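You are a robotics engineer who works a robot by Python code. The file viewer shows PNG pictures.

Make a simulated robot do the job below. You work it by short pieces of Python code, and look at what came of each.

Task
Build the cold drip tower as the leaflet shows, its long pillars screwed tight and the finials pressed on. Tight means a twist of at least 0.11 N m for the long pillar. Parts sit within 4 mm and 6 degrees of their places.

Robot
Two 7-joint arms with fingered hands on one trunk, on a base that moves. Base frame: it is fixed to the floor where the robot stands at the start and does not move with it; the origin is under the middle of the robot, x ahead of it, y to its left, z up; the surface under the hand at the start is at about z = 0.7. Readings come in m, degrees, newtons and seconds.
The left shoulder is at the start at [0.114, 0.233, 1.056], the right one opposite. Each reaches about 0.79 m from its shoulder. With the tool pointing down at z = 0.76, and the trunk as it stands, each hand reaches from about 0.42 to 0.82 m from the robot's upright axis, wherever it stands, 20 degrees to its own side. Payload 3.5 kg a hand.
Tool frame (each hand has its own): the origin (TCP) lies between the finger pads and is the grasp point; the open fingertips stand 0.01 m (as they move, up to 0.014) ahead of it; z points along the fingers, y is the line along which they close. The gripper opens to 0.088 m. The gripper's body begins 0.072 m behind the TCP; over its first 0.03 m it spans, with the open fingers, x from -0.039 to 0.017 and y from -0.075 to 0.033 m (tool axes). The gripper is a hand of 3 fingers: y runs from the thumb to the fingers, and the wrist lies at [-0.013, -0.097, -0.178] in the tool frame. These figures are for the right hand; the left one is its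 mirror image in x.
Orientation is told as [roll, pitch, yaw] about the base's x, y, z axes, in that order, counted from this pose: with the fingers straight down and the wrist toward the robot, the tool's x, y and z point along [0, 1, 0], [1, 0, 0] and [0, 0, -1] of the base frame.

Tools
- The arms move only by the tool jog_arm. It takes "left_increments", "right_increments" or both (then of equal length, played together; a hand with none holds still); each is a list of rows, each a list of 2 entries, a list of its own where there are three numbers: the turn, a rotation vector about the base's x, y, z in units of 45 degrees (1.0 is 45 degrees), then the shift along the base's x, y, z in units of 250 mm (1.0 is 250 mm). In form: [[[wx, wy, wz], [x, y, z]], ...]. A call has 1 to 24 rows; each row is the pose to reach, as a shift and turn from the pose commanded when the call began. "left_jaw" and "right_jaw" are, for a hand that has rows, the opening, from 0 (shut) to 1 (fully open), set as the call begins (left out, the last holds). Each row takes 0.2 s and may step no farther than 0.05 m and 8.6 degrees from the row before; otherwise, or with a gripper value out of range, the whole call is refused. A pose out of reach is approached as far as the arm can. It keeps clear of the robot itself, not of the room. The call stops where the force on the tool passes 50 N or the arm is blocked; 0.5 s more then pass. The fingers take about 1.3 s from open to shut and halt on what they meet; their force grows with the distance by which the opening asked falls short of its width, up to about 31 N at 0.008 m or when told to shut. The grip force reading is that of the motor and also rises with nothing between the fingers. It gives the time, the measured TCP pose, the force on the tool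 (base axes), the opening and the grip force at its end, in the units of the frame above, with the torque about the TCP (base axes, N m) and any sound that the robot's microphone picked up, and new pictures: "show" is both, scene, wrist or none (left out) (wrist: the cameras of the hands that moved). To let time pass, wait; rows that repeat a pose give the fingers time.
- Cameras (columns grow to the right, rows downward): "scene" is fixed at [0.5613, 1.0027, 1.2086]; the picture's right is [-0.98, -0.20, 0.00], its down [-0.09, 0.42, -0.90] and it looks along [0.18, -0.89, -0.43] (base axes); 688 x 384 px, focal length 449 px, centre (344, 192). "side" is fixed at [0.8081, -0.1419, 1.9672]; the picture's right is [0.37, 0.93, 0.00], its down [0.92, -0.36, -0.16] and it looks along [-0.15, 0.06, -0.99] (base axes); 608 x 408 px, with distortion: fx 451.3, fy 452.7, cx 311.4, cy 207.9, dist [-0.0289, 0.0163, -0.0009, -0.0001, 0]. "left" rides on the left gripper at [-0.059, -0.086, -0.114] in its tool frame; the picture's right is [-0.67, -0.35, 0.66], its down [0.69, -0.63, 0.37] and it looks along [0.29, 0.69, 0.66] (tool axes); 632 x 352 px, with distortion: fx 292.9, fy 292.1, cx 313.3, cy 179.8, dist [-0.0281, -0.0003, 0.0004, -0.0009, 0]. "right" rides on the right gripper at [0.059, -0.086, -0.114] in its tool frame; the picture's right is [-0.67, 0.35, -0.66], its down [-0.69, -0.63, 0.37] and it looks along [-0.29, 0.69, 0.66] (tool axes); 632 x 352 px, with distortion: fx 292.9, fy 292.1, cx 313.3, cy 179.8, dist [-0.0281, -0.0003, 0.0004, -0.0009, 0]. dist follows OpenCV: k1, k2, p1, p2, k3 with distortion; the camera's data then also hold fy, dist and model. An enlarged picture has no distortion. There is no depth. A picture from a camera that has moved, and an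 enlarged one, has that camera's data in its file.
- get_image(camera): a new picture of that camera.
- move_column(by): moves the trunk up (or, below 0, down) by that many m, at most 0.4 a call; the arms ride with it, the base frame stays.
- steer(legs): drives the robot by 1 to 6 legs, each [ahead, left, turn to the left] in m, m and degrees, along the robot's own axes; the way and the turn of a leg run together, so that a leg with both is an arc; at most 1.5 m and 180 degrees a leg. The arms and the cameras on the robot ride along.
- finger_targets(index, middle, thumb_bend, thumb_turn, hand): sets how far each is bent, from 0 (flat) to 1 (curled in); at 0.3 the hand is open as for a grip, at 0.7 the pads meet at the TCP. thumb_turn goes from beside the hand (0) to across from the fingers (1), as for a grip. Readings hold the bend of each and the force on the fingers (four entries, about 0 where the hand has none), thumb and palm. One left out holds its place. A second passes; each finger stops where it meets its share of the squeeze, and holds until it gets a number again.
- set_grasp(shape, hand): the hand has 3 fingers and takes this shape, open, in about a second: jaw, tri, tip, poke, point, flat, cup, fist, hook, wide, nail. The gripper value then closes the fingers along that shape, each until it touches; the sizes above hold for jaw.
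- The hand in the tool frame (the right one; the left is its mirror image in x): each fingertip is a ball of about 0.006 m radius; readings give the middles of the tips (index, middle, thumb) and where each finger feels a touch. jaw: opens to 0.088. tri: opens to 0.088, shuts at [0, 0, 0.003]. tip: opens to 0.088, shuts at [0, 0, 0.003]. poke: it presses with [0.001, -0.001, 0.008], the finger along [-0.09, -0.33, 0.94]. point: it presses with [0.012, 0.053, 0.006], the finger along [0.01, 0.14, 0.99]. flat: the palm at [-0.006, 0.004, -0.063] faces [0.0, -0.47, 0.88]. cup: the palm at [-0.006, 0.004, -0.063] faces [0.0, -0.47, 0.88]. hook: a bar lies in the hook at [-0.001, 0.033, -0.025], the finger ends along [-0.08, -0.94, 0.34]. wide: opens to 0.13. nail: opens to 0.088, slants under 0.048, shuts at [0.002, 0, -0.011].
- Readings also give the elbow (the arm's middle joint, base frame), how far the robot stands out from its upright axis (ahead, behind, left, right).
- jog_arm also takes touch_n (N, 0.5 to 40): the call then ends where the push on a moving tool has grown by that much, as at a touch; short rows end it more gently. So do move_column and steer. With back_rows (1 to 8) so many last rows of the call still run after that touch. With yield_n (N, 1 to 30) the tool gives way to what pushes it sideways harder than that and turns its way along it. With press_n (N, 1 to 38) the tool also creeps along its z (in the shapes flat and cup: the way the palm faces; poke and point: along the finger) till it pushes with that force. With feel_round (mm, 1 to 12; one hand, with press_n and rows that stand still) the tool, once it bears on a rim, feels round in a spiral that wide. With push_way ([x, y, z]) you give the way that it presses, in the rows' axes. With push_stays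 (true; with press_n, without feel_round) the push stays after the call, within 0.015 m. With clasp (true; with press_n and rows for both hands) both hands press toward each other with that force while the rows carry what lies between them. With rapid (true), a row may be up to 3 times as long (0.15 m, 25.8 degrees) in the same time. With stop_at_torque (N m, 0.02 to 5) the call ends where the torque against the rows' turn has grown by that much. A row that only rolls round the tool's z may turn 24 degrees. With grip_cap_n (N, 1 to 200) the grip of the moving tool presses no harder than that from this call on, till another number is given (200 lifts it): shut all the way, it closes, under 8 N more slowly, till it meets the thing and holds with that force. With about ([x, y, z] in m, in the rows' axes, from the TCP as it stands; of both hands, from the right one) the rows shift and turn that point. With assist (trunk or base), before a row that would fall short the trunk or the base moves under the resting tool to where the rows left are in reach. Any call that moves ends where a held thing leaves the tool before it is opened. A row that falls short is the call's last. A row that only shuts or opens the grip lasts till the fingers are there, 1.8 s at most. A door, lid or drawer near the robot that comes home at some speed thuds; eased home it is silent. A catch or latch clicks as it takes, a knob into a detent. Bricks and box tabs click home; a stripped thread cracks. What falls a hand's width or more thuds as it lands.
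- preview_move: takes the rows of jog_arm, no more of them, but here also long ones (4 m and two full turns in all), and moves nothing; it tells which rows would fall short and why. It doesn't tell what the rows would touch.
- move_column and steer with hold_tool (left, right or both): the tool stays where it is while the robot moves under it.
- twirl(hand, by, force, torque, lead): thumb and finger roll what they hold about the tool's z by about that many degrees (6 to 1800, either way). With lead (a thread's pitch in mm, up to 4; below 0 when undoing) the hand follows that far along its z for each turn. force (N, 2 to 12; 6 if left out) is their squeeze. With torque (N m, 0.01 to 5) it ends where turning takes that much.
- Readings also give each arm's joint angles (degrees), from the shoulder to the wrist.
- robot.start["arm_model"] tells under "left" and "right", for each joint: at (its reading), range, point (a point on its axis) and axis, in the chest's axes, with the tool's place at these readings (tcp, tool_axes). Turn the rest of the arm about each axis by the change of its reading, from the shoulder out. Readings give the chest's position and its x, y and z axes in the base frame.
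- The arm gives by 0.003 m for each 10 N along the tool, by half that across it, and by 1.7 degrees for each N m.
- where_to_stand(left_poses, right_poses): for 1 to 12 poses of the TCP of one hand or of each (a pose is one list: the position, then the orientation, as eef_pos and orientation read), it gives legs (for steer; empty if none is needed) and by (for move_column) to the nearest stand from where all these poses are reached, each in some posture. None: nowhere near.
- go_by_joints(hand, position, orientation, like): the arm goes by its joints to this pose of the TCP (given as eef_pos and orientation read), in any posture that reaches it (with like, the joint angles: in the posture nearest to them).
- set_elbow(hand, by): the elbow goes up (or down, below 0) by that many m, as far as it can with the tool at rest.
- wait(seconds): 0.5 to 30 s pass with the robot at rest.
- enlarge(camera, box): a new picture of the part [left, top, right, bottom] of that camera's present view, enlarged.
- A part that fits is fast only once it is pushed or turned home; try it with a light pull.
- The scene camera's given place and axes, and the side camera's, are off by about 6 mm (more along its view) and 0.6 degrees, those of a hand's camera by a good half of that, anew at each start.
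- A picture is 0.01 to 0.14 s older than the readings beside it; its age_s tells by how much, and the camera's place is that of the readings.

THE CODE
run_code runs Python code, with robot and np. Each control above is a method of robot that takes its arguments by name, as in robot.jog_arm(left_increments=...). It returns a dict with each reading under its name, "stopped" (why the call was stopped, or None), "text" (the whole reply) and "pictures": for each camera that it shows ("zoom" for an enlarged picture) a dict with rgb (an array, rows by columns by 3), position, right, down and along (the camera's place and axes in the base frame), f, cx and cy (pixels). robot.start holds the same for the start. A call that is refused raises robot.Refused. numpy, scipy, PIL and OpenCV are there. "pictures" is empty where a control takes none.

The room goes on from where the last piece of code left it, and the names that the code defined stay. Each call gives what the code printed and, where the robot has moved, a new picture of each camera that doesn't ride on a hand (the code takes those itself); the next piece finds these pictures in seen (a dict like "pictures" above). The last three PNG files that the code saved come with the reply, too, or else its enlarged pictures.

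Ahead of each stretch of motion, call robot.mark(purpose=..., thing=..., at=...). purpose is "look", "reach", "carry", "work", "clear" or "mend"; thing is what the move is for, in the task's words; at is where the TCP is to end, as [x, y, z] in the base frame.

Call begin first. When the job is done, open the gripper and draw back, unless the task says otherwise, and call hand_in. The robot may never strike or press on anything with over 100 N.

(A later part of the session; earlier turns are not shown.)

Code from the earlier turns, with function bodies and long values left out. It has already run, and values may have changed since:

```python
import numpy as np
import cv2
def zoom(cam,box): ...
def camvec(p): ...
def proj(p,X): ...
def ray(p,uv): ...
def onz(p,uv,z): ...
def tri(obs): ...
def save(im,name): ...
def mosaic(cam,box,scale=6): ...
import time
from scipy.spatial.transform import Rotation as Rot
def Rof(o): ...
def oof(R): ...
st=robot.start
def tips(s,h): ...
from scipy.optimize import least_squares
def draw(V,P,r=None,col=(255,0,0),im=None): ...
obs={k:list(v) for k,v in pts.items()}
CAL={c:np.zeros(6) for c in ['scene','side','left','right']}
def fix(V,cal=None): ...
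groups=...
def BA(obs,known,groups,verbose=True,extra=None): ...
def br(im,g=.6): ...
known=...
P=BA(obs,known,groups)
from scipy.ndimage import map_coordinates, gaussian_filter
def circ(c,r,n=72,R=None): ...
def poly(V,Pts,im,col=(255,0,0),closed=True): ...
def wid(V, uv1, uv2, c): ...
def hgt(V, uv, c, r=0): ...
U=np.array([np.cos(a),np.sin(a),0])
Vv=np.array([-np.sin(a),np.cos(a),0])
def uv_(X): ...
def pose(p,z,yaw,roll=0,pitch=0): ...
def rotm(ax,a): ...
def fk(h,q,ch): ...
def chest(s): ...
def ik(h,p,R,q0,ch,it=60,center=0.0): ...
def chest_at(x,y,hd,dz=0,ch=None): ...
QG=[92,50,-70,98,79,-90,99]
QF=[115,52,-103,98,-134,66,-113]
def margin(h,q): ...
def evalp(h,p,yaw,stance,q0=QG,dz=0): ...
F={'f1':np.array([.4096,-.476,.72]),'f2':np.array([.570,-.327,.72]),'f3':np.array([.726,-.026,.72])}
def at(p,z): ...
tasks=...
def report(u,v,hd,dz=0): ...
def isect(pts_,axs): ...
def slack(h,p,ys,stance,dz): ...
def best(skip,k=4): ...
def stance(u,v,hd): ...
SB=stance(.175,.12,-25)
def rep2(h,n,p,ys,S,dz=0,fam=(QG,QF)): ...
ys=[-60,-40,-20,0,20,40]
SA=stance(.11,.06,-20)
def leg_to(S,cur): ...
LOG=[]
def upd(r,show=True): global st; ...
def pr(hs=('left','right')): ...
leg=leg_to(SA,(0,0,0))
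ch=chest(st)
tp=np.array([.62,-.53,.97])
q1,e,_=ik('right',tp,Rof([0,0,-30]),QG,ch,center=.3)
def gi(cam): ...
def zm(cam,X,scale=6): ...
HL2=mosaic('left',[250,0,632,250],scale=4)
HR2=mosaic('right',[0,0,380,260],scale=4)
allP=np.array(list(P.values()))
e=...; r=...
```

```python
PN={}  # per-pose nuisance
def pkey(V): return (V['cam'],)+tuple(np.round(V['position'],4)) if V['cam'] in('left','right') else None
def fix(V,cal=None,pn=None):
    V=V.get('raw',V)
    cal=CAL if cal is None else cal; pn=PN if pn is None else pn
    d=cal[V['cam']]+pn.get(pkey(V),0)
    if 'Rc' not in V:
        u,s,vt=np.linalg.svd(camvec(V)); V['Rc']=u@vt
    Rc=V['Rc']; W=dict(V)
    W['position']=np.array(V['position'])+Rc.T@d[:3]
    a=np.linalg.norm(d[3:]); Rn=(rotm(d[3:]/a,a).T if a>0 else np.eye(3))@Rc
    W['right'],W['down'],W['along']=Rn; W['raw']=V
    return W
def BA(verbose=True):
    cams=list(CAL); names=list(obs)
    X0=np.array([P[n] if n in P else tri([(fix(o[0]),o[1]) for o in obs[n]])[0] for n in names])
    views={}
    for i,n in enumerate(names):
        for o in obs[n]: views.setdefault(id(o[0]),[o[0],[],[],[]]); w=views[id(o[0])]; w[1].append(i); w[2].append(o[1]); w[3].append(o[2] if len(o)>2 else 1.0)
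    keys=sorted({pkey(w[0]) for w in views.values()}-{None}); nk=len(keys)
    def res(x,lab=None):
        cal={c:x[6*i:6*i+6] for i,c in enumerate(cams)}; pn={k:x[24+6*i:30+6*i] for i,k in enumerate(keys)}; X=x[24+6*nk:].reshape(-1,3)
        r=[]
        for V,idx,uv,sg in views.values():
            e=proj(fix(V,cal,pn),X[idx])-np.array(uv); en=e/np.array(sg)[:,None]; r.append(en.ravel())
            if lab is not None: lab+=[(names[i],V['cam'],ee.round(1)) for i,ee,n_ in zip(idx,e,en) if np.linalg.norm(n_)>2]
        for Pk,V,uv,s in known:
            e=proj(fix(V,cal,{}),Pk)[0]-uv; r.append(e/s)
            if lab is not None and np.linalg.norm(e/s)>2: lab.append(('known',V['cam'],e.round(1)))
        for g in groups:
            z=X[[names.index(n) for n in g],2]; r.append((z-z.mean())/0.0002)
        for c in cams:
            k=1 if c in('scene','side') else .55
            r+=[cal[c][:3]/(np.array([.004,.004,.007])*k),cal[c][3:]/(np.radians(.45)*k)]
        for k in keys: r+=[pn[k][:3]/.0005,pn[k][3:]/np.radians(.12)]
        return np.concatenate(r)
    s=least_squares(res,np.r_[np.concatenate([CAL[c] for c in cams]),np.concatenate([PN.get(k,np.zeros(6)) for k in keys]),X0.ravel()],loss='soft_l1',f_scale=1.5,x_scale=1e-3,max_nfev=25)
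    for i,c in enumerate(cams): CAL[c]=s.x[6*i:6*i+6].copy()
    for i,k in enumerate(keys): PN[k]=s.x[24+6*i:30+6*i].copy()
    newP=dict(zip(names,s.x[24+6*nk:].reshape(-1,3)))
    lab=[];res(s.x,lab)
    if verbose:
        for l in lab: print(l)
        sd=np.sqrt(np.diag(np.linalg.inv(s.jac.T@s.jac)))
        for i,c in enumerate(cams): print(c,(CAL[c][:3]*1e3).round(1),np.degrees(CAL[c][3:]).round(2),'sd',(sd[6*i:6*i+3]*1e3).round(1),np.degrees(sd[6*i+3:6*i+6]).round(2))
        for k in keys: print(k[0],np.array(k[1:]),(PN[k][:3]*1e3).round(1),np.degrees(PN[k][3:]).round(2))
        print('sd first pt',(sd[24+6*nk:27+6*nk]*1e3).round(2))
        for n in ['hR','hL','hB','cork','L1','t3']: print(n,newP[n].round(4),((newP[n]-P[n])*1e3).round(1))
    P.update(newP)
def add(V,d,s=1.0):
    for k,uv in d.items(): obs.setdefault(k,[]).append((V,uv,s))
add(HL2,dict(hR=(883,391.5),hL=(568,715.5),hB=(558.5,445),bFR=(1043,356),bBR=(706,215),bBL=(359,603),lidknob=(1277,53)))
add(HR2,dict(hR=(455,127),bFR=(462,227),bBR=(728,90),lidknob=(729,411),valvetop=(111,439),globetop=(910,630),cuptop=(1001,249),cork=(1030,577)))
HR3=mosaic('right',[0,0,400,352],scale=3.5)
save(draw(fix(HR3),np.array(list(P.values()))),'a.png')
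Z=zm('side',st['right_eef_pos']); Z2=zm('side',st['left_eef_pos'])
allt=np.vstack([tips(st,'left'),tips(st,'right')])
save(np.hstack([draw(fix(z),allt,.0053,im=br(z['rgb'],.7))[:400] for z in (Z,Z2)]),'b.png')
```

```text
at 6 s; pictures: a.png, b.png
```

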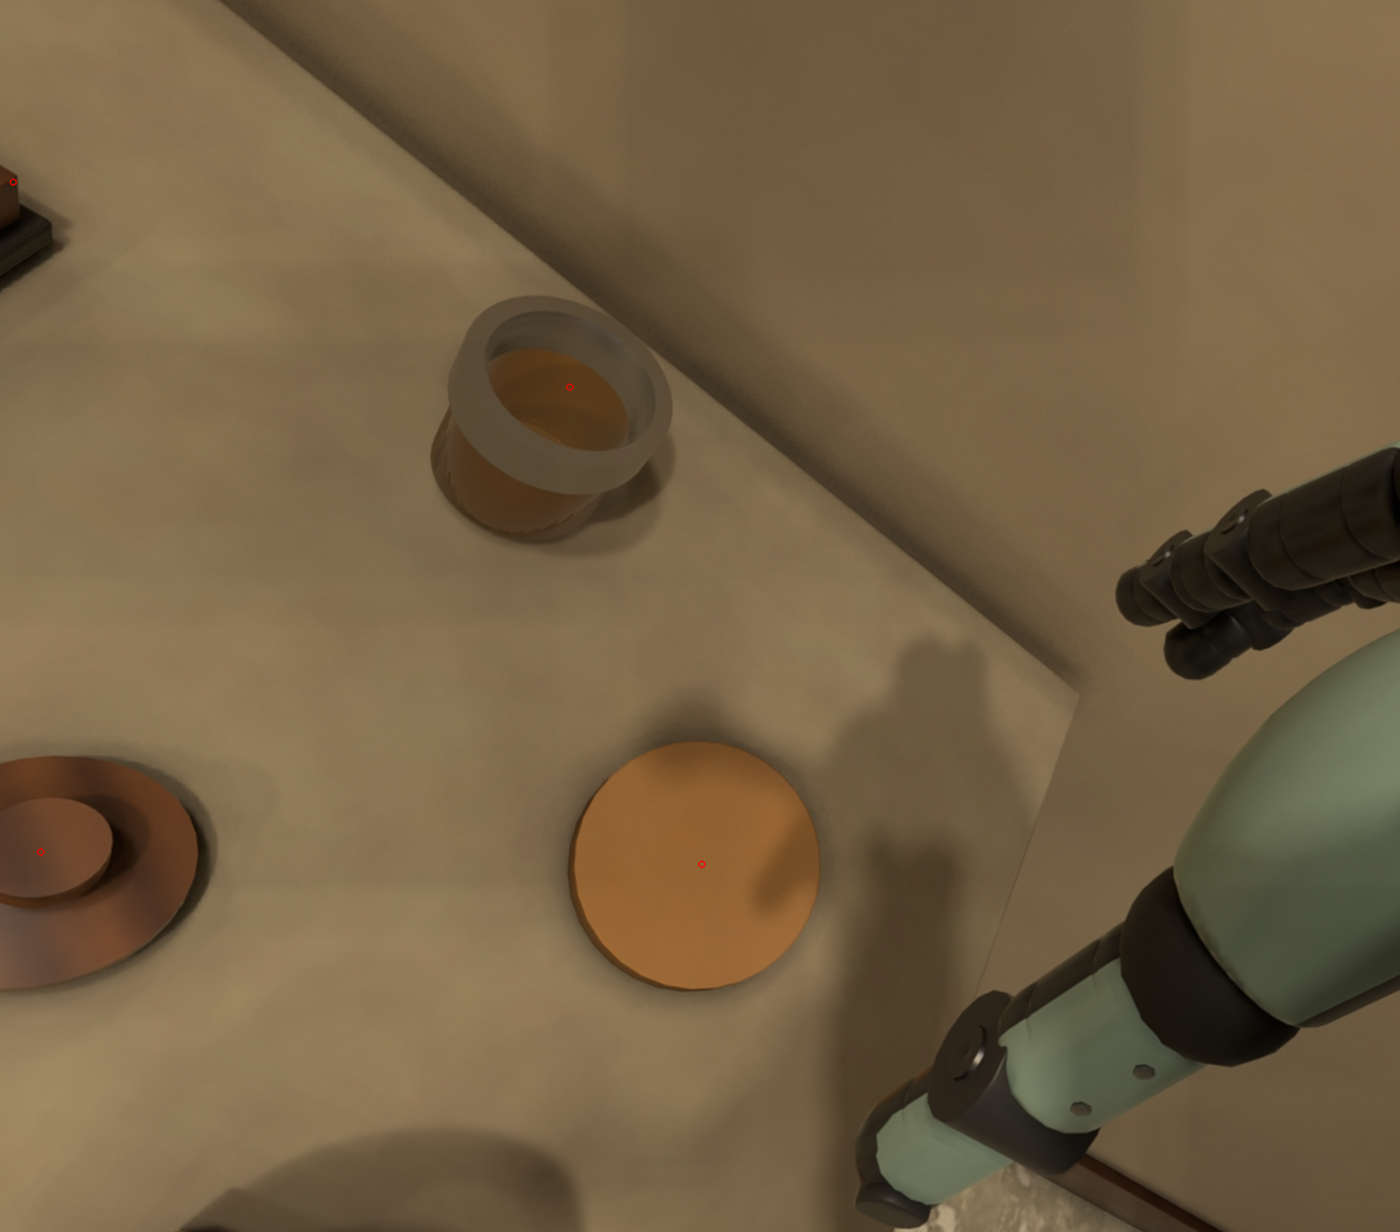

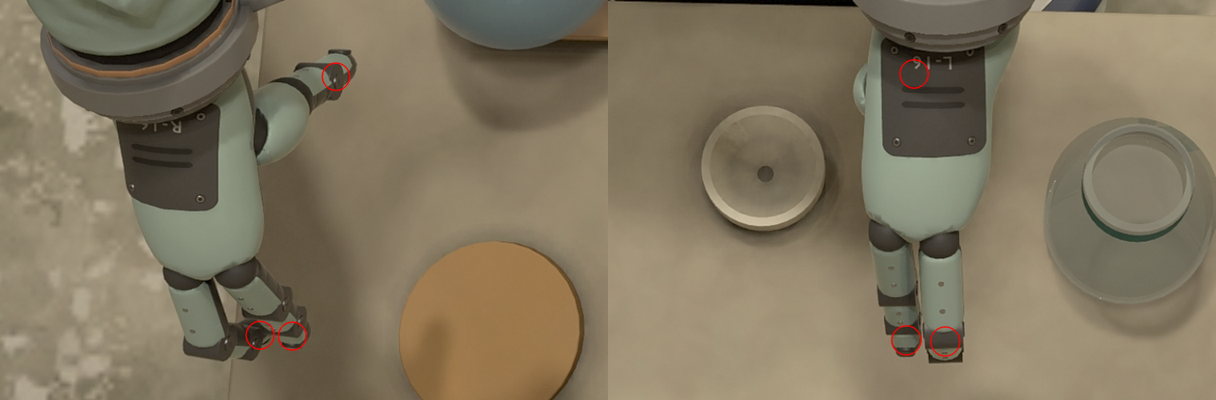

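```python
def fitc(V,c,r,w=6,arc=None,R=None,fixr=False,n=90,show=None,it=3,sign=0):
    V=fix(V); c=np.array(c,float).copy(); R=np.eye(3) if R is None else R
    im=gaussian_filter(V['rgb'].astype(np.float32),(1,1,0)); H,W=im.shape[:2]
    a=np.linspace(0,2*np.pi,n,endpoint=False) if arc is None else np.concatenate([np.radians(np.linspace(*x,max(8,int(n*abs(x[1]-x[0])/360)))) for x in np.atleast_2d(arc)])
    e=np.c_[np.cos(a),np.sin(a),0*a]@R.T; tg=np.c_[-np.sin(a),np.cos(a),0*a]@R.T
    for k in range(it):
        u=proj(V,c+r*e); t=proj(V,c+r*e+1e-4*tg)-u; t/=np.linalg.norm(t,axis=1)[:,None]; nn=np.c_[t[:,1],-t[:,0]]
        nn*=np.sign(((proj(V,c+(r+1e-4)*e)-u)*nn).sum(1))[:,None]
        ww=max(2.5,w/(1.7**k)); s=np.arange(-ww-.5,ww+.51,.25); Q=u[:,None]+s[None,:,None]*nn[:,None]
        prof=np.stack([map_coordinates(im[...,j],[Q[...,1],Q[...,0]],order=1,mode='nearest') for j in range(3)],-1)
        dg=prof[:,4:]-prof[:,:-4]; g=np.linalg.norm(dg,axis=2) if sign==0 else sign*dg.sum(2); j=g.argmax(1); pt_=u+s[2:-2][j][:,None]*nn; gm=g.max(1)
        ok=(u[:,0]>3)&(u[:,0]<W-3)&(u[:,1]>3)&(u[:,1]<H-3)&(gm>1.5)
        def f(x): return ((proj(V,c+R[:,:2]@x[:2]+(r if fixr else r+x[2])*e[ok])-pt_[ok])*nn[ok]).sum(1)
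        s_=least_squares(f,np.zeros(3),loss='cauchy',f_scale=.7,x_scale=1e-3); c=c+R[:,:2]@s_.x[:2]; r=r if fixr else r+s_.x[2]
    if show is not None:
        for q in pt_[ok]: cv2.circle(show,(int(q[0]*8),int(q[1]*8)),6,(0,255,0),-1,cv2.LINE_AA,3)
    return c,r,tuple(proj(V,c)[0]),float(np.median(np.abs(s_.fun)))
def refit(n,r,views=None,w=5,**kw):
    L=[o for o in obs[n]]+[(V,None) for V in (views or [])]; new=[]
    for o in L:
        V=o[0]; c0=P[n] if o[1] is None else onz(fix(V),o[1],P[n][2])
        c,rr,uv,e=fitc(V,c0,r,w=w,**kw); print(n,V['cam'],np.round(uv,1),None if o[1] is None else np.round(np.array(uv)-o[1],1),'r',round(rr*1e3,2),'e',round(e,2)); new.append((V,uv,.6))
    obs[n]=new
for n in ['hR','hL','hB']: refit(n,.0047,w=3,sign=1)
refit('cork',.042,[HR3],w=4)
refit('valvetop',.0118,w=2.5)
refit('lidknob',.011,[HR3],w=4)
for n in ['m1','m3','t3']: refit(n,.0048,w=3,sign=1)
add(HR3,dict(bBR=(17,180),cuptop=(570,385)),1.5)
t=time.time();BA();print(time.time()-t)
```

```text
hR side [909.9 797.2] [-0.1  0.2] r 4.75 e 0.22
hR scene [448.  356.6] [-1.   0.1] r 4.46 e 0.06
hR right [941. 475.] [-0.5  0. ] r 4.43 e 0.25
hR left [882.6 392.2] [-0.4  0.7] r 4.6 e 0.25
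hR right [454.5 126.9] [-0.5 -0.1] r 4.54 e 0.25
hL side [1253.3  769.1] [-0.2  0.1] r 4.8 e 0.22
hL scene [310.2 457.2] [-0.3 -0.3] r 4.46 e 0.24
hL right [748.6 185.2] [-0.4 -0.3] r 4.43 e 0.25
hL left [912.4 140. ] [-0.6 -0. ] r 4.49 e 0.21
hL scene [1033.3  256. ] [-0.2 -0.5] r 4.37 e 0.25
hL left [567.3 715.2] [-0.7 -0.3] r 4.57 e 0.24
hB side [1097.1 1013.2] [-0.4  0.2] r 4.74 e 0.24
hB scene [202.7 370.5] [-0.8 -0.5] r 4.54 e 0.24
hB right [997.  300.8] [-0.5 -0.2] r 4.38 e 0.25
hB left [558.  444.6] [-0.5 -0.4] r 4.52 e 0.24
cork side [309.4 960.2] [-0.6  0.2] r 41.67 e 0.23
cork scene [562.8 236.6] [-0.7 -1.4] r 41.93 e 0.25
cork right [1290.3  923.4] [ 2.3 -2.6] r 41.81 e 0.26
cork right [1032.1  574. ] [ 2.1 -3. ] r 41.84 e 0.27
cork right [703.3 860.7] None r 42.73 e 0.92
valvetop side [759.8 377.1] [-0.2  0.1] r 12.83 e 0.24
valvetop scene [845.1 330.4] [ 0.6 -0.6] r 14.67 e 0.71
valvetop right [654.1 709.7] [ 1.1 -0.3] r 12.85 e 0.21
valvetop right [112.6 438.2] [ 1.6 -0.8] r 12.91 e 0.14
lidknob side [599.8 780.7] [-0.2 -0.3] r 10.97 e 0.22
lidknob scene [582.9 280.5] [-0.1 -1.5] r 10.86 e 0.22
lidknob right [1084.9  737.2] [ 0.9 -0.8] r 10.91 e 0.25
lidknob left [1274.6   53. ] [-2.4  0. ] r 11.01 e 0.25
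lidknob right [730.9 409.3] [ 1.9 -1.7] r 10.96 e 0.24
lidknob right [ 42.9 846.4] None r 11.08 e 0.2
m1 side [897.2 167.9] [-0.3 -0.1] r 4.99 e 0.23
m1 scene [1008.7  821.5] [-0.3 -0.5] r 4.84 e 0.23
m3 side [1074.9  388. ] [-0.1 -0. ] r 4.85 e 0.03
m3 scene [639.8 833.8] [-0.2 -0.2] r 4.83 e 0.23
t3 side [1089.7  783.7] [-0.3 -0.3] r 4.9 e 0.05
t3 scene [294.  673.8] [ 0.  -0.2] r 4.73 e 0.23
('globetop', 'side', array([-1. , -2.1]))
('bFL', 'side', array([-2.1, -0.3]))
('carafe', 'scene', array([1.6, 2.6]))
('hL', 'left', array([2.2, 0.4]))
('carafe', 'left', array([-1.6, -2.8]))
('bFL', 'left', array([-3.,  1.]))
scene [ 5.  -5.3 -4.4] [-0.24  0.22  0.14] sd [1.5 1.2 2.1] [0.06 0.07 0.06]
side [ 0.7 -1.1  2. ] [-0.28 -0.39 -0.  ] sd [1.5 1.7 1.6] [0.08 0.08 0.07]
left [-2.2 -1.4  1.8] [0.07 0.13 0.25] sd [0.6 0.6 0.6] [0.13 0.13 0.1 ]
right [-0.8  0.2 -1.7] [0.11 0.08 0.18] sd [0.5 0.6 0.7] [0.11 0.12 0.1 ]
left [0.3912 0.0172 1.1067] [-0.6 -0.2  0.1] [ 0.01 -0.07  0.03]
left [ 0.4973 -0.1058  1.1064] [ 0.5  0.  -0.2] [0.02 0.09 0.01]
right [ 0.314  -0.4054  1.146 ] [ 0.  -0.3  0.2] [ 0.   -0.02  0.02]
right [ 0.323  -0.326   1.1446] [ 0.  -0.  -0.3] [0.   0.1  0.11]
right [ 0.5943 -0.461   1.0542] [ 0.1  0.1 -0.1] [ 0.06  0.01 -0.07]
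sd first pt [0.69 0.57 0.76]
hR [ 0.723  -0.305   0.7317] [0.9 0.2 0.4]
hL [ 0.7679 -0.1559  0.7318] [0.7 0.2 0.5]
hB [ 0.8428 -0.2598  0.7316] [0.9 0.1 0.4]
cork [ 0.6906 -0.5885  0.7096] [0.9 0.2 1.7]
L1 [0.822  0.0993 0.9237] [0.7 0.3 0.3]
t3 [0.9673 0.336  0.7392] [0.7 0.6 0.2]
15.062974214553833
at 6 s; pictures: none, as the robot has not moved
```

```python
def cur(h): return np.array(st[h+'_eef_pos']),Rof(st[h+'_orientation'])
def RR(o): return o if isinstance(o,np.ndarray) and o.shape==(3,3) else Rof([0,0,o] if np.isscalar(o) else o)
def path(h,wps,v=.04,w=7.,blend=.04,vend=None,n=None,acc=.014,start=None):
    # wps: list of (pos, orientation or None); corners are rounded, the turn is spread along the way
    p0,R0_=cur(h) if start is None else start
    ps=[p0]+[np.array(x[0],float) for x in wps]; os_=[R0_]+[None if x[1] is None else RR(x[1]) for x in wps]
    if os_[-1] is None: os_[-1]=[o for o in os_ if o is not None][-1]
    cum=np.r_[0,np.cumsum([np.linalg.norm(b-a)+1e-6 for a,b in zip(ps,ps[1:])])]
    rv=[None if o is None else Rot.from_matrix(o@R0_.T).as_rotvec() for o in os_]; kn=[i for i,o in enumerate(rv) if o is not None]
    rv=np.array([[np.interp(c,cum[kn],[rv[i][j] for i in kn]) for j in range(3)] for c in cum])
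    K=np.c_[np.array(ps),rv]; D=[K[0]]
    for i in range(1,len(K)-1):
        la=cum[i]-cum[i-1]; lb=cum[i+1]-cum[i]; bl=wps[i-1][2] if len(wps[i-1])>2 else blend
        a_=K[i]+(K[i-1]-K[i])*min(bl/la,.5 if i>1 else .9); b_=K[i]+(K[i+1]-K[i])*min(bl/lb,.5 if i<len(K)-2 else .9)
        D+=[(1-s)**2*a_+2*s*(1-s)*K[i]+s*s*b_ for s in np.linspace(0,1,12)]
    D=np.array(D+[K[-1]]); dd=np.diff(D,axis=0)
    L=np.r_[0,np.cumsum(np.maximum(np.linalg.norm(dd[:,:3],axis=1),np.degrees(np.linalg.norm(dd[:,3:],axis=1))*v/w)+1e-9)]
    s=np.linspace(0,L[-1],400); sm=(s[1:]+s[:-1])/2; ae=acc*.6 if vend is None else vend
    vel=np.minimum(v,np.minimum(np.sqrt(2*acc*sm),np.sqrt(2*ae*(L[-1]-sm)))); tt=np.r_[0,np.cumsum(np.diff(s)/vel)]
    N=max(1,int(np.ceil(tt[-1]))) if n is None else n
    ss=np.interp(np.arange(1,N+1)/N*tt[-1],tt,s)
    X=np.array([np.interp(ss,L,D[:,j]) for j in range(6)]).T
    return [[(x[3:]/np.radians(45)).tolist(),((x[:3]-p0)/.25).tolist()] for x in X]
def check(**rows):
    t=robot.preview_move(**{h+'_increments':r for h,r in rows.items()})['text']
    ok='would fall short: row' not in t
    if not ok: print('PREVIEW',t)
    return ok
def go(left=None,right=None,lj=None,rj=None,opt={},force=False,show=True,**kw):
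    W={h:w for h,w in (('left',left),('right',right)) if w is not None}
    rows={h:path(h,w,**opt) for h,w in W.items()}; N=max(len(r) for r in rows.values())
    if N>24: N=24
    rows={h:path(h,w,**{**opt,'n':N}) for h,w in W.items()}
    if not check(**rows) and not force: raise RuntimeError('out of reach')
    a={h+'_increments':r for h,r in rows.items()}
    if lj is not None: a['left_jaw']=lj
    if rj is not None: a['right_jaw']=rj
    r=upd(robot.jog_arm(**a,**kw),False)
    if show:
        print('rows',N,end=' '); pr(list(W))
        for h,w in W.items(): print('  err mm',((cur(h)[0]-w[-1][0])*1e3).round(1))
    return r
def rel(h,ds,jaw=None,rots=None,**kw):
    rows=[[[0,0,0] if rots is None else (np.array(rots[i])/45.).tolist(),(np.array(d,float)/.25).tolist()] for i,d in enumerate(ds)]
    a={h+'_increments':rows}
    if jaw is not None: a[h+'_jaw']=jaw
    r=upd(robot.jog_arm(**a,**kw),False); pr([h]); return r
def mark(p,t,x): robot.mark(purpose=p,thing=t,at=[round(float(v),4) for v in x])
ZT=0.702
r=upd(robot.set_grasp(shape='wide',hand='right'),False); print(st['right_fingertips'],st['right_bend'],st['right_opening'])
go(right=[(at(P['cork'],.80),None),(at(P['cork'],.727),-32)],rj=.76)
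print(st['right_fingertips'],st['right_bend'],st['right_opening'])
```

```text
[[0.0051, 0.0698, -0.0083], [-0.0084, 0.0696, -0.0103], [0.0, -0.0698, -0.0125]] [0.11, 0.16, 0.0, 1.0] 0.1194
rows 10 t 10.0 stopped: None {"right joints allow a turn about the tool's z of": [50.0, -30.0]}
  right [0.6941, -0.5895, 0.7247] [0.0, 0.6, -31.8] F [0.9, 0.5, -0.5] M [0.0, 0.01, 0.03] open 0.0975 grip 0.0 [0.0, 0.0, 0.0, 0.0, 0.1, 0.0] q [74.9, 50.2, -58.6, 47.6, 74.5, -54.3, 46.4]
  err mm [ 3.5 -1.  -2.3]
[[0.0053, 0.0516, 0.0006], [-0.0093, 0.0547, 0.0003], [-0.0003, -0.0551, -0.0019]] [0.27, 0.27, 0.08, 0.98] 0.0975
at 10 s; pictures: scene, side
```

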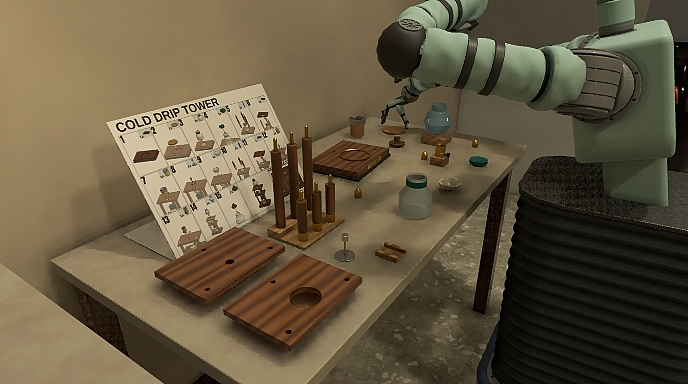

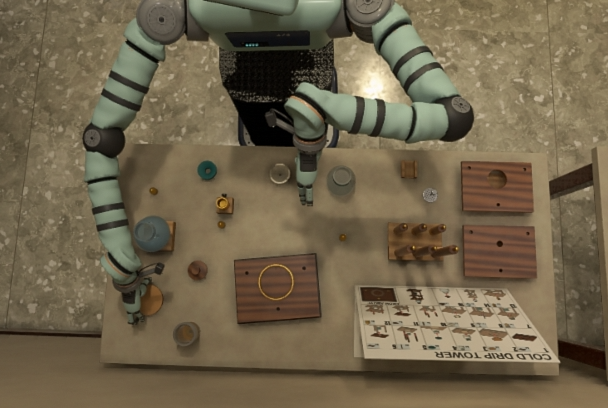

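```python
def sheet(ims,cols=2):
    h=max(i.shape[0] for i in ims); w=max(i.shape[1] for i in ims); rows=int(np.ceil(len(ims)/cols))
    out=np.zeros((h*rows,w*cols,3),np.uint8)
    for k,i in enumerate(ims): out[(k//cols)*h:(k//cols)*h+i.shape[0],(k%cols)*w:(k%cols)*w+i.shape[1]]=i
    return out
def look(h,X,circles=[],cams=None,hs=2.5,g=.75,name='a.png',sc=6,tipsd=True):
    Vs=[];ims=[]
    for c in (cams or ['scene','side',h]):
        V=zm(c,X,hs if c in('left','right') else sc); Vs.append(V); Wv=fix(V); im=br(V['rgb'],g)
        if tipsd: draw(Wv,tips(st,h),.0053,im=im)
        for cc in circles: poly(Wv,circ(*cc[:2],R=cc[2] if len(cc)>2 else None),im,(0,255,0))
        ims.append(im)
    if h in (cams or [h]): ims.append(gi(h)['rgb'])
    save(sheet(ims),name); return Vs
Vs=look('right',P['cork'],[(P['cork'],.0419)],hs=1.8)
print(st['chest position'],st['trunk travel left (down, up)'],st['right_elbow'])
```

```text
[0.1779, -0.0074, 1.0477] [-0.134, 0.321] [0.3308, -0.475, 0.9664]
at 10 s; pictures: a.png
```

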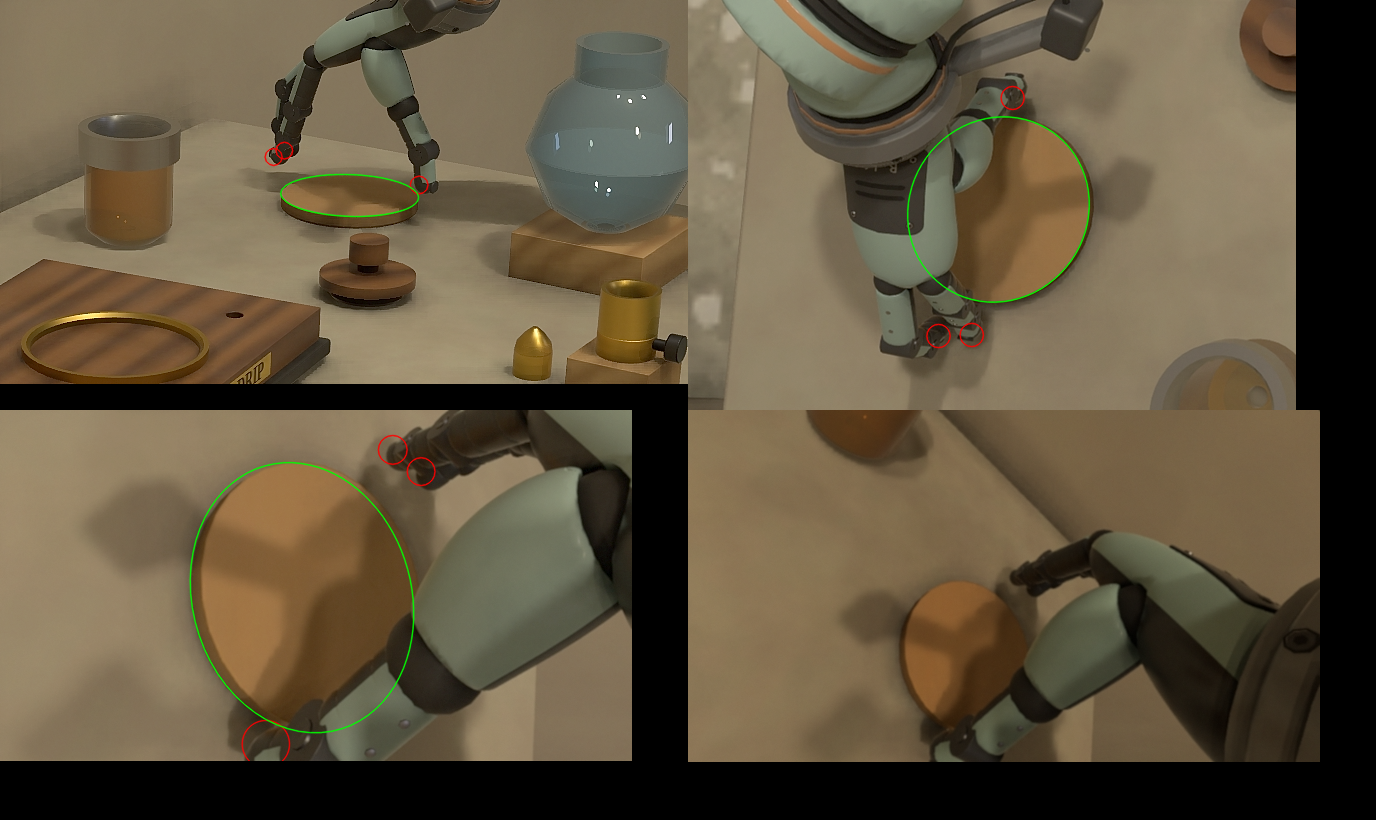

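```python
r=robot.get_image(camera='right'); print(r['text']); p=r['pictures']['right']; print(p['position'],p['along'])
p0=robot.start['pictures']
CT={}
for h in ['left','right']:
    Rt=Rof(robot.start[h+'_orientation']); CT[h]=(Rt.T@(p0[h]['position']-np.array(robot.start[h+'_eef_pos'])),Rt.T@camvec(p0[h]).T); print(CT[h])
def campose(V,h):
    V=V.get('raw',V); u,s,vt=np.linalg.svd(camvec(V).T@CT[h][1].T); R=u@vt; return V['position']-R@CT[h][0],R
pp,R=campose(p,'right'); print(pp,oof(R))
for V in [HR2,HR3]: pp,R=campose(V,'right'); print(pp.round(4),oof(R).round(2))
pp,R=campose(HL2,'left'); print(pp.round(4),oof(R).round(2))
```

```text
taken
[ 0.65   -0.4955  0.8407] [ 0.4339 -0.6056 -0.667 ]
(array([-0.06014531, -0.08549207, -0.11244616]), array([[-0.66956196,  0.68433419,  0.28876106],
       [-0.34648568, -0.63165745,  0.69345291],
       [ 0.65707534,  0.36420917,  0.65998773]]))
(array([ 0.0592    , -0.08509358, -0.11260365]), array([[-0.6706    , -0.6853    , -0.2842    ],
       [ 0.34781498, -0.62872103,  0.69550764],
       [-0.65521809,  0.36749688,  0.65987625]]))
[ 0.68986285 -0.59023059  0.72728832] [ -0.13297704   0.64154137 -31.82987276]
[ 0.3729 -0.4902  1.033 ] [  0.04   0.23 -20.28]
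[ 0.6386 -0.5551  0.9419] [-1.000e-02 -2.100e-01 -3.011e+01]
[ 0.5982 -0.0791  0.9938] [  0.     0.09 -20.34]
at 10 s; pictures: none, as the robot has not moved
```

```python
CT['left']=(np.array([-.059,-.086,-.114]),CT['left'][1]); CT['right']=(np.array([.059,-.086,-.114]),CT['right'][1])
M=np.diag([-1,1,1.]); RcR=CT['right'][1]; RcL=CT['left'][1]
nomR=np.array([[-.67,.35,-.66],[-.69,-.63,.37],[-.29,.69,.66]]).T
print(np.degrees(Rot.from_matrix(RcR@(M@RcL@M).T).as_rotvec()))
for V,h in [(dict(p0['left'],cam='left'),'left'),(dict(p0['right'],cam='right'),'right'),(HL2,'left'),(HR2,'right'),(HR3,'right'),(Vs[2],'right')]:
    pp,R=campose(V,h); print(h,pp.round(4),oof(R).round(2))
for l in LOG: print(l['time'],l['left_eef_pos'],l['right_eef_pos'],l['right_orientation'],l['chest position'],l['robot x, y, heading'])
V=Vs[2]; im=V['rgb'].copy()
c,r_,uv,e=fitc(V,P['cork']+[0.001,-.002,0],.0418,w=5,arc=[(-20,130)],show=im); print((c-P['cork'])*1e3,r_,e)
save(cv2.resize(im,None,fx=2,fy=2),'a.png')
```

```text
[-0.08775237  0.1948658  -0.19785117]
left [0.4771 0.0759 0.9924] [-0.1  0.1 -0.1]
right [ 0.4086 -0.385   1.0303] [ 0.   0.2 -0. ]
left [ 0.5983 -0.0803  0.9923] [  0.     0.09 -20.34]
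right [ 0.3738 -0.4903  1.0316] [  0.04   0.23 -20.28]
right [ 0.6394 -0.5554  0.9405] [-1.000e-02 -2.100e-01 -3.011e+01]
right [ 0.6907 -0.5905  0.7259] [ -0.13   0.64 -31.83]
2.1 [0.5966, -0.0806, 0.9921] [0.3727, -0.4877, 1.0332] [0.0, 0.1, -20.3] [0.1746, -0.0075, 1.0484] [0.1253, 0.0096, -20.2]
6.2 [0.5971, -0.0806, 0.9918] [0.6407, -0.5566, 0.9396] [0.0, -0.3, -30.1] [0.1777, -0.0074, 1.0477] [0.1252, 0.0096, -20.2]
7.1 [0.597, -0.0806, 0.9918] [0.6396, -0.5551, 0.9405] [0.1, -0.3, -30.1] [0.1777, -0.0074, 1.0477] [0.1252, 0.0096, -20.2]
10.0 [0.597, -0.0805, 0.9918] [0.6941, -0.5895, 0.7247] [0.0, 0.6, -31.8] [0.1779, -0.0074, 1.0477] [0.1252, 0.0096, -20.2]
[ 0.78147909 -3.01063652  0.        ] 0.04190833994538547 0.26311692927238944
at 10 s; pictures: a.png
```

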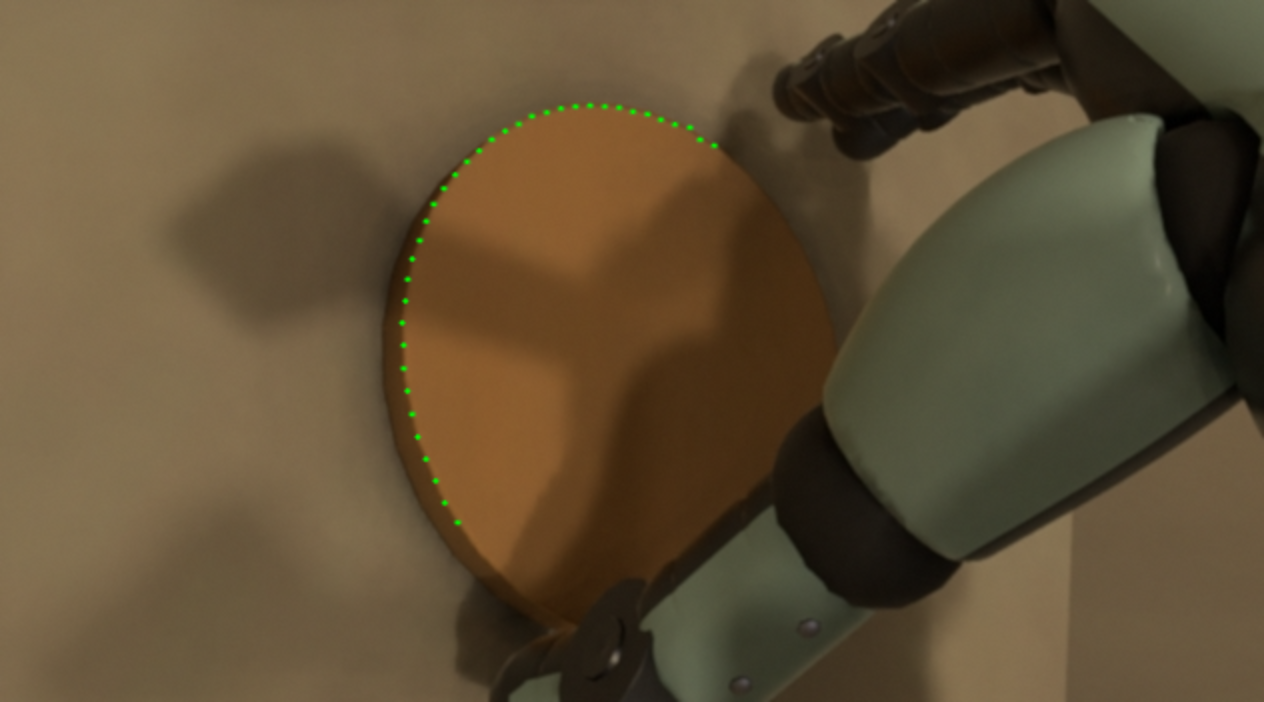

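```python
EST={'right':[np.array([.6903,-.5878,.7263]),Rof([-.05,.6,-31.85]),np.ones(3)*.7**2],'left':[np.array([.5975,-.0805,.992]),Rof([.1,.1,-20.2]),np.ones(3)*1.**2]}
def cur(h): return EST[h][0].copy(),EST[h][1].copy()
def kupd(h,p,s):
    e=EST[h]; K=e[2]/(e[2]+np.array(s,float)**2); e[0]=e[0]+K*(np.array(p)-e[0]); e[2]=e[2]*(1-K)
def after(h,row=None,loose=0):
    e=EST[h]
    if row is not None:
        d=np.array(row[1])*.25; e[0]=e[0]+d; e[2]=e[2]+(.2+2.*np.linalg.norm(d))**2
    e[2]=e[2]+np.array(loose,float)**2
    V=gi(h); pc,Rc=campose(V,h); pm=(np.array(st[h+'_eef_pos'])+pc)/2
    inn=(pm-e[0])*1e3; bad=np.abs(inn)>3.2*np.sqrt(e[2]+1.1**2); e[2]=np.where(bad,100,e[2])
    kupd(h,pm,1.1); e[1]=Rot.from_matrix([Rc,Rof(st[h+'_orientation'])]).mean().as_matrix()
    print('  EST',h,e[0].round(4),oof(e[1]).round(2),'innov',inn.round(1),'sd',np.sqrt(e[2]).round(1))
def pr(hs=('left','right')):
    print('t',st['time'],'stopped:',st['stopped'],{k:v for k,v in st.items() if k not in robot.start and k!='pictures' and 'allow a turn' not in k})
    for h in hs:
        print(' ',h,st[h+'_eef_pos'],st[h+'_orientation'],'F',st[h+'_wrist_force'],'M',st[h+'_moment'],'open',st[h+'_opening'],'grip',st[h+'_gripper_force'],st[h+'_finger forces'],'q',[round(x) for x in st[h+'_joint angles']])
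def jog(rows,jaws={},**kw):
    a={h+'_increments':r for h,r in rows.items()}
    for h,j in jaws.items():
        if j is not None: a[h+'_jaw']=j
    r=upd(robot.jog_arm(**a,**kw),False); pr(list(rows))
    for h in rows:
        loose=0
        if r['stopped'] or 'press_n' in kw or 'yield_n' in kw:
            loose=[1,1,20] if np.linalg.norm(np.array(rows[h][-1][1][:2]))<.02 and not 'feel_round' in kw and 'yield_n' not in kw else 20
        after(h,rows[h][-1],loose)
    return r
def go(left=None,right=None,lj=None,rj=None,opt={},force=False,**kw):
    W={h:w for h,w in (('left',left),('right',right)) if w is not None}
    rows={h:path(h,w,**opt) for h,w in W.items()}; N=min(24,max(len(r) for r in rows.values()))
    rows={h:path(h,w,**{**opt,'n':N}) for h,w in W.items()}
    if not check(**rows) and not force: raise RuntimeError('out of reach')
    print('rows',N,end=' ')
    return jog(rows,{'left':lj,'right':rj},**kw)
def rel(h,ds,jaw=None,rots=None,**kw):
    rows=[[[0,0,0] if rots is None else (np.array(rots[i])/45.).tolist(),(np.array(d,float)/.25).tolist()] for i,d in enumerate(ds)]
    return jog({h:rows},{h:jaw},**kw)
def fixh(V):
    # a hand picture, placed by the estimated pose of the hand
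    V=V.get('raw',V); h=V['cam']; p,R=cur(h); W=dict(V); W['position']=p+R@CT[h][0]; W['right'],W['down'],W['along']=(R@CT[h][1]).T; W.pop('Rc',None); return W
def tipsE(h): p,R=cur(h); return p+np.array(st[h+'_fingertips'])@R.T
def look(h,X,circles=[],cams=None,hs=2.5,g=.75,name='a.png',sc=6,tipsd=True):
    Vs=[];ims=[]
    for c in (cams or ['scene','side',h]):
        V=zm(c,X,hs if c in('left','right') else sc)
        if c in('left','right'): V=fixh(V)
        Vs.append(V); Wv=fix(V); im=br(V['rgb'],g)
        if tipsd: draw(Wv,tipsE(h),.0053,im=im)
        for cc in circles: poly(Wv,circ(*cc[:2],R=cc[2] if len(cc)>2 else None),im,(0,255,0))
        ims.append(im)
    if h in (cams or [h]) and len(ims)%2: ims.append(gi(h)['rgb'])
    save(sheet(ims),name); return Vs
go(right=[(at(P['cork'],.7085),[0,-1.2,-32])],opt=dict(v=.005,acc=.004),touch_n=3)
Vs=look('right',P['cork'],[(P['cork'],.0419)],hs=1.8)
```

```text
rows 6 t 11.4 stopped: None {}
  right [0.6905, -0.5901, 0.7082] [0.0, -1.4, -31.8] F [0.0, 0.0, -0.5] M [0.01, -0.01, 0.0] open 0.0975 grip 0.0 [0.1, 0.0, 0.0, 0.0, 0.0, 0.0] q [73, 50, -59, 48, 70, -50, 48]
  EST right [ 0.6907 -0.5891  0.7085] [-1.000e-02 -1.350e+00 -3.187e+01] innov [ 0.4 -1.8 -0.1] sd [0.6 0.6 0.6]
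at 11 s; pictures: scene, side, a.png
```

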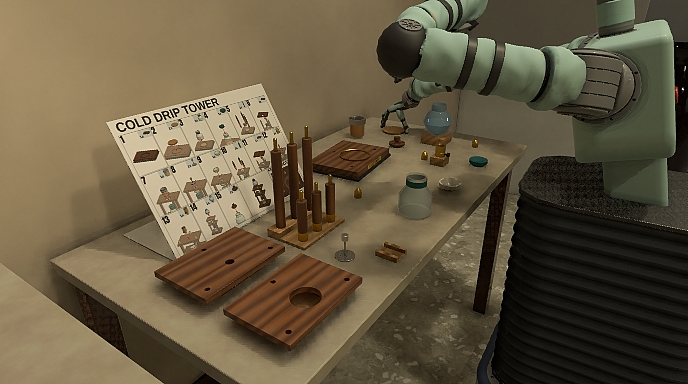

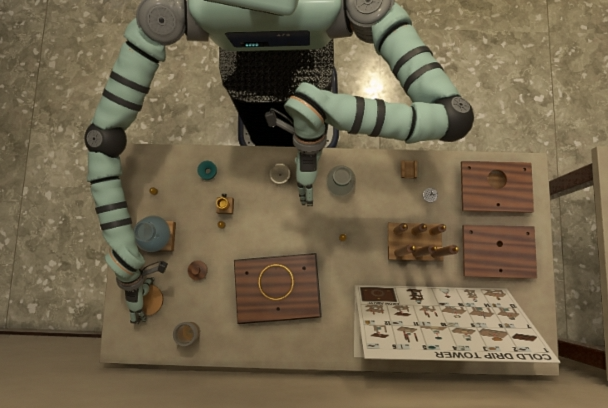

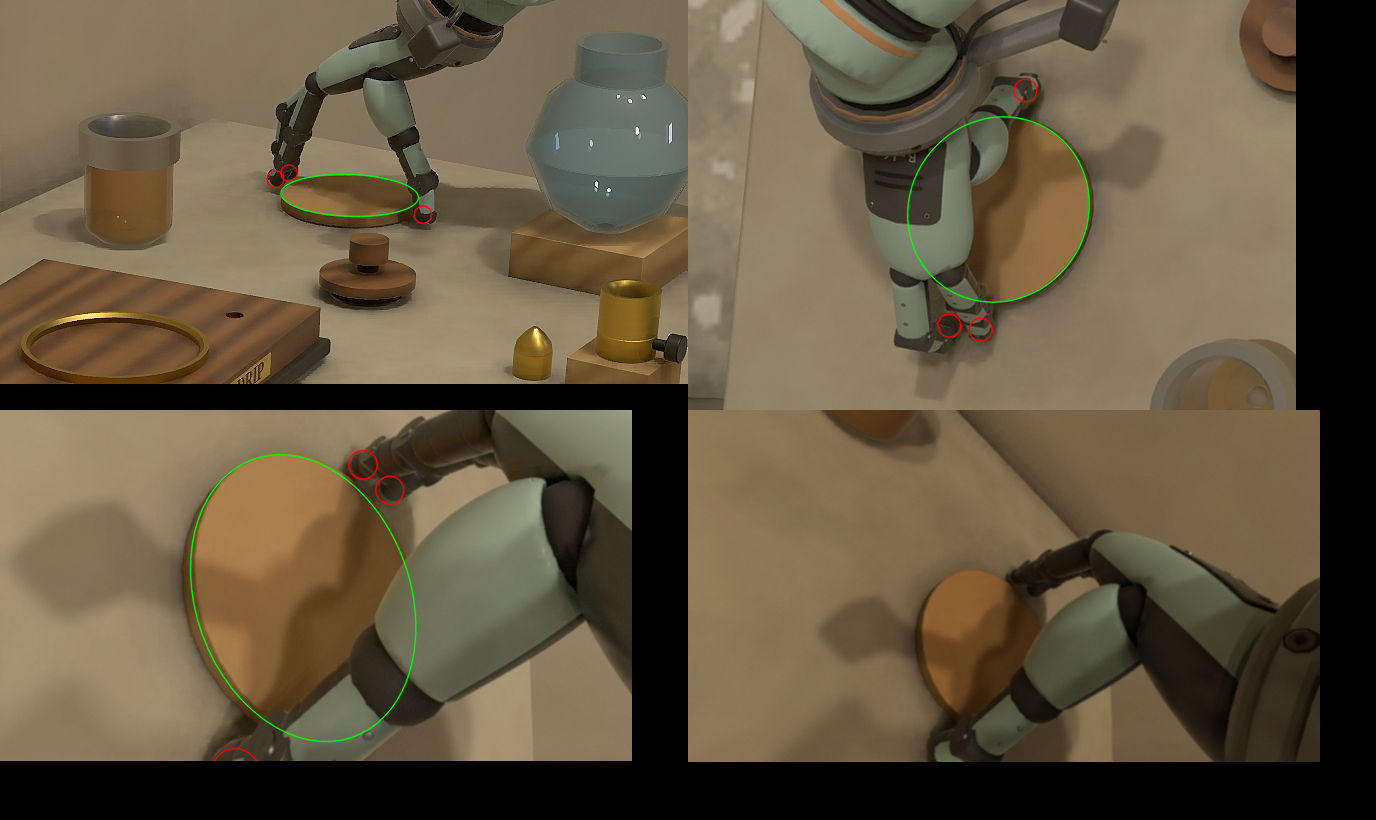

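```python
rel('right',[[0,0,0]],jaw=0,grip_cap_n=9)
print(st['right_fingertips'],st['right_bend'])
Vs=look('right',P['cork'],[(P['cork'],.0419)],hs=1.8)
```

```text
t 12.6 stopped: None {'left_mean force': [-0.24, -0.2, 0.15], 'right_mean force': [-0.1, 0.21, 0.79], 'right_touch': [None, [-0.0082, 0.0422, 0.0076], [0.0001, -0.0464, 0.0015]]}
  right [0.6908, -0.5896, 0.7086] [0.0, -1.4, -31.8] F [-0.1, -0.2, 2.5] M [-0.08, -0.04, 0.03] open 0.0827 grip 8.5 [0.1, 3.0, 0.0, 0.0, 1.2, 0.0] q [73, 50, -59, 48, 70, -50, 48]
  EST right [ 0.6908 -0.5893  0.7086] [-2.000e-02 -1.370e+00 -3.187e+01] innov [ 0.5 -0.8  0.4] sd [0.6 0.6 0.6]
[[0.0055, 0.0459, 0.0034], [-0.0088, 0.043, 0.0028], [0.0009, -0.0509, 0.0014]] [0.33, 0.37, 0.28, 0.97]
at 13 s; pictures: scene, side, a.png
```

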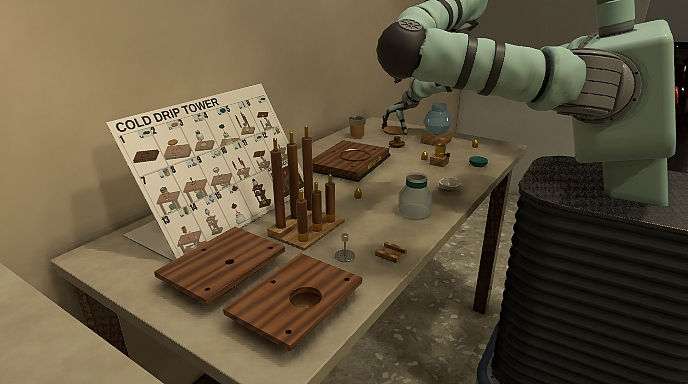

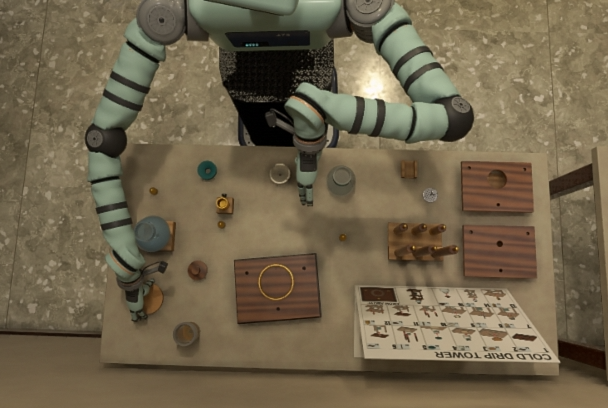

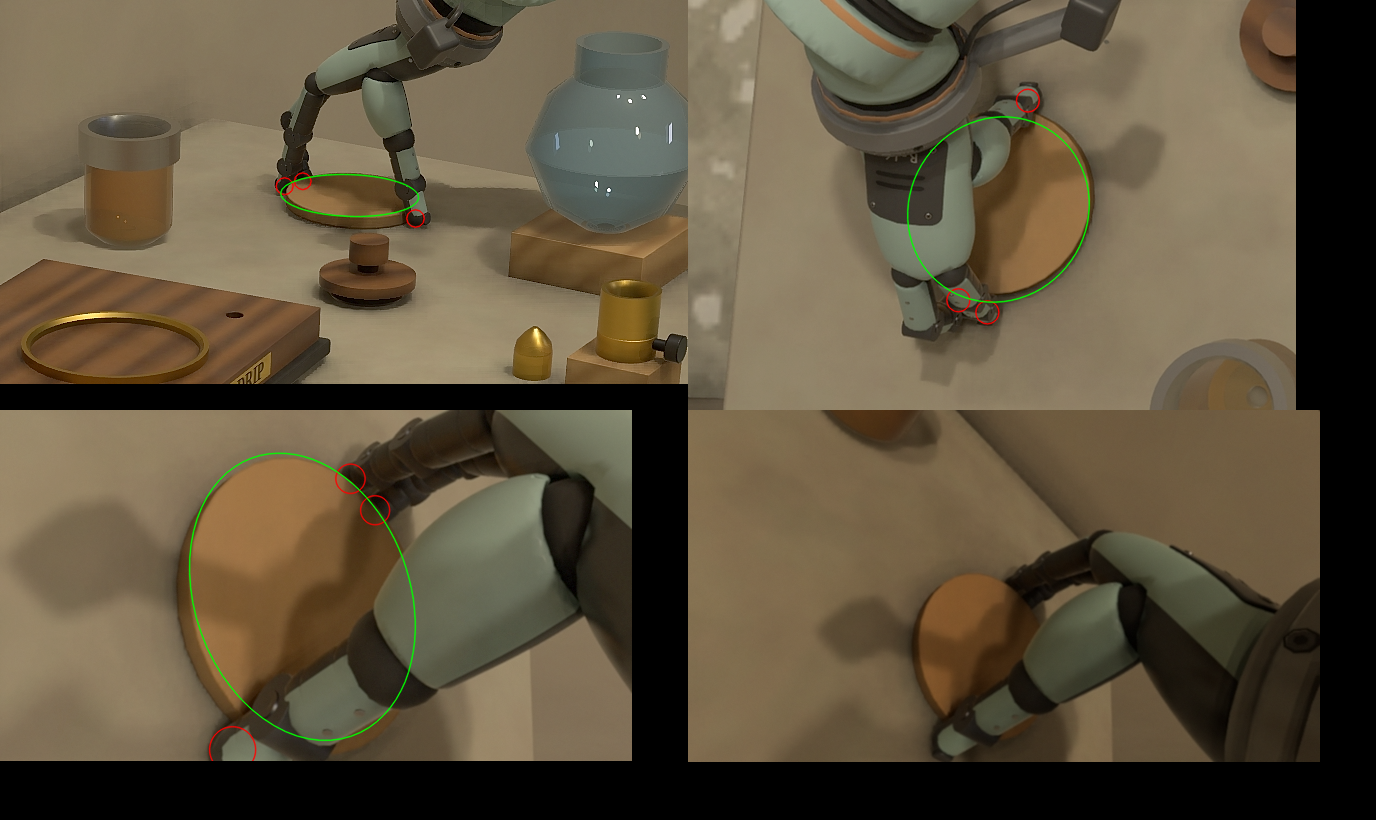

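```python
mark('carry','cork coaster',at(P['ring'],.742))
rel('right',[[0,0,z] for z in (.0005,.0015,.004,.009,.017,.026,.032)],jaw=0,grip_cap_n=12)
print(st['right_fingertips'],st['right_bend'])
cc=P['cork']+[-.002,.002,.032]
Vs=look('right',cc,[(cc,.0419)],hs=1.8)
```

```text
t 14.5 stopped: None {'right_touch': [[0.0052, 0.0389, 0.0029], [-0.0094, 0.0397, 0.0033], [0.0015, -0.0437, 0.0]]}
  right [0.6921, -0.5899, 0.7403] [0.0, -1.4, -31.9] F [0.9, 0.8, 0.2] M [0.03, -0.01, 0.0] open 0.0754 grip 11.3 [7.3, 4.4, 0.1, 0.0, 11.6, 0.0] q [74, 53, -58, 53, 72, -55, 50]
  EST right [ 0.6911 -0.5895  0.7405] [ -0.06  -1.4  -31.86] innov [ 1.2 -1.  -0.2] sd [0.5 0.5 0.5]
[[0.0046, 0.0422, 0.0028], [-0.0088, 0.043, 0.0028], [0.0004, -0.0491, 0.0026]] [0.37, 0.37, 0.34, 0.97]
at 15 s; pictures: scene, side, a.png
```

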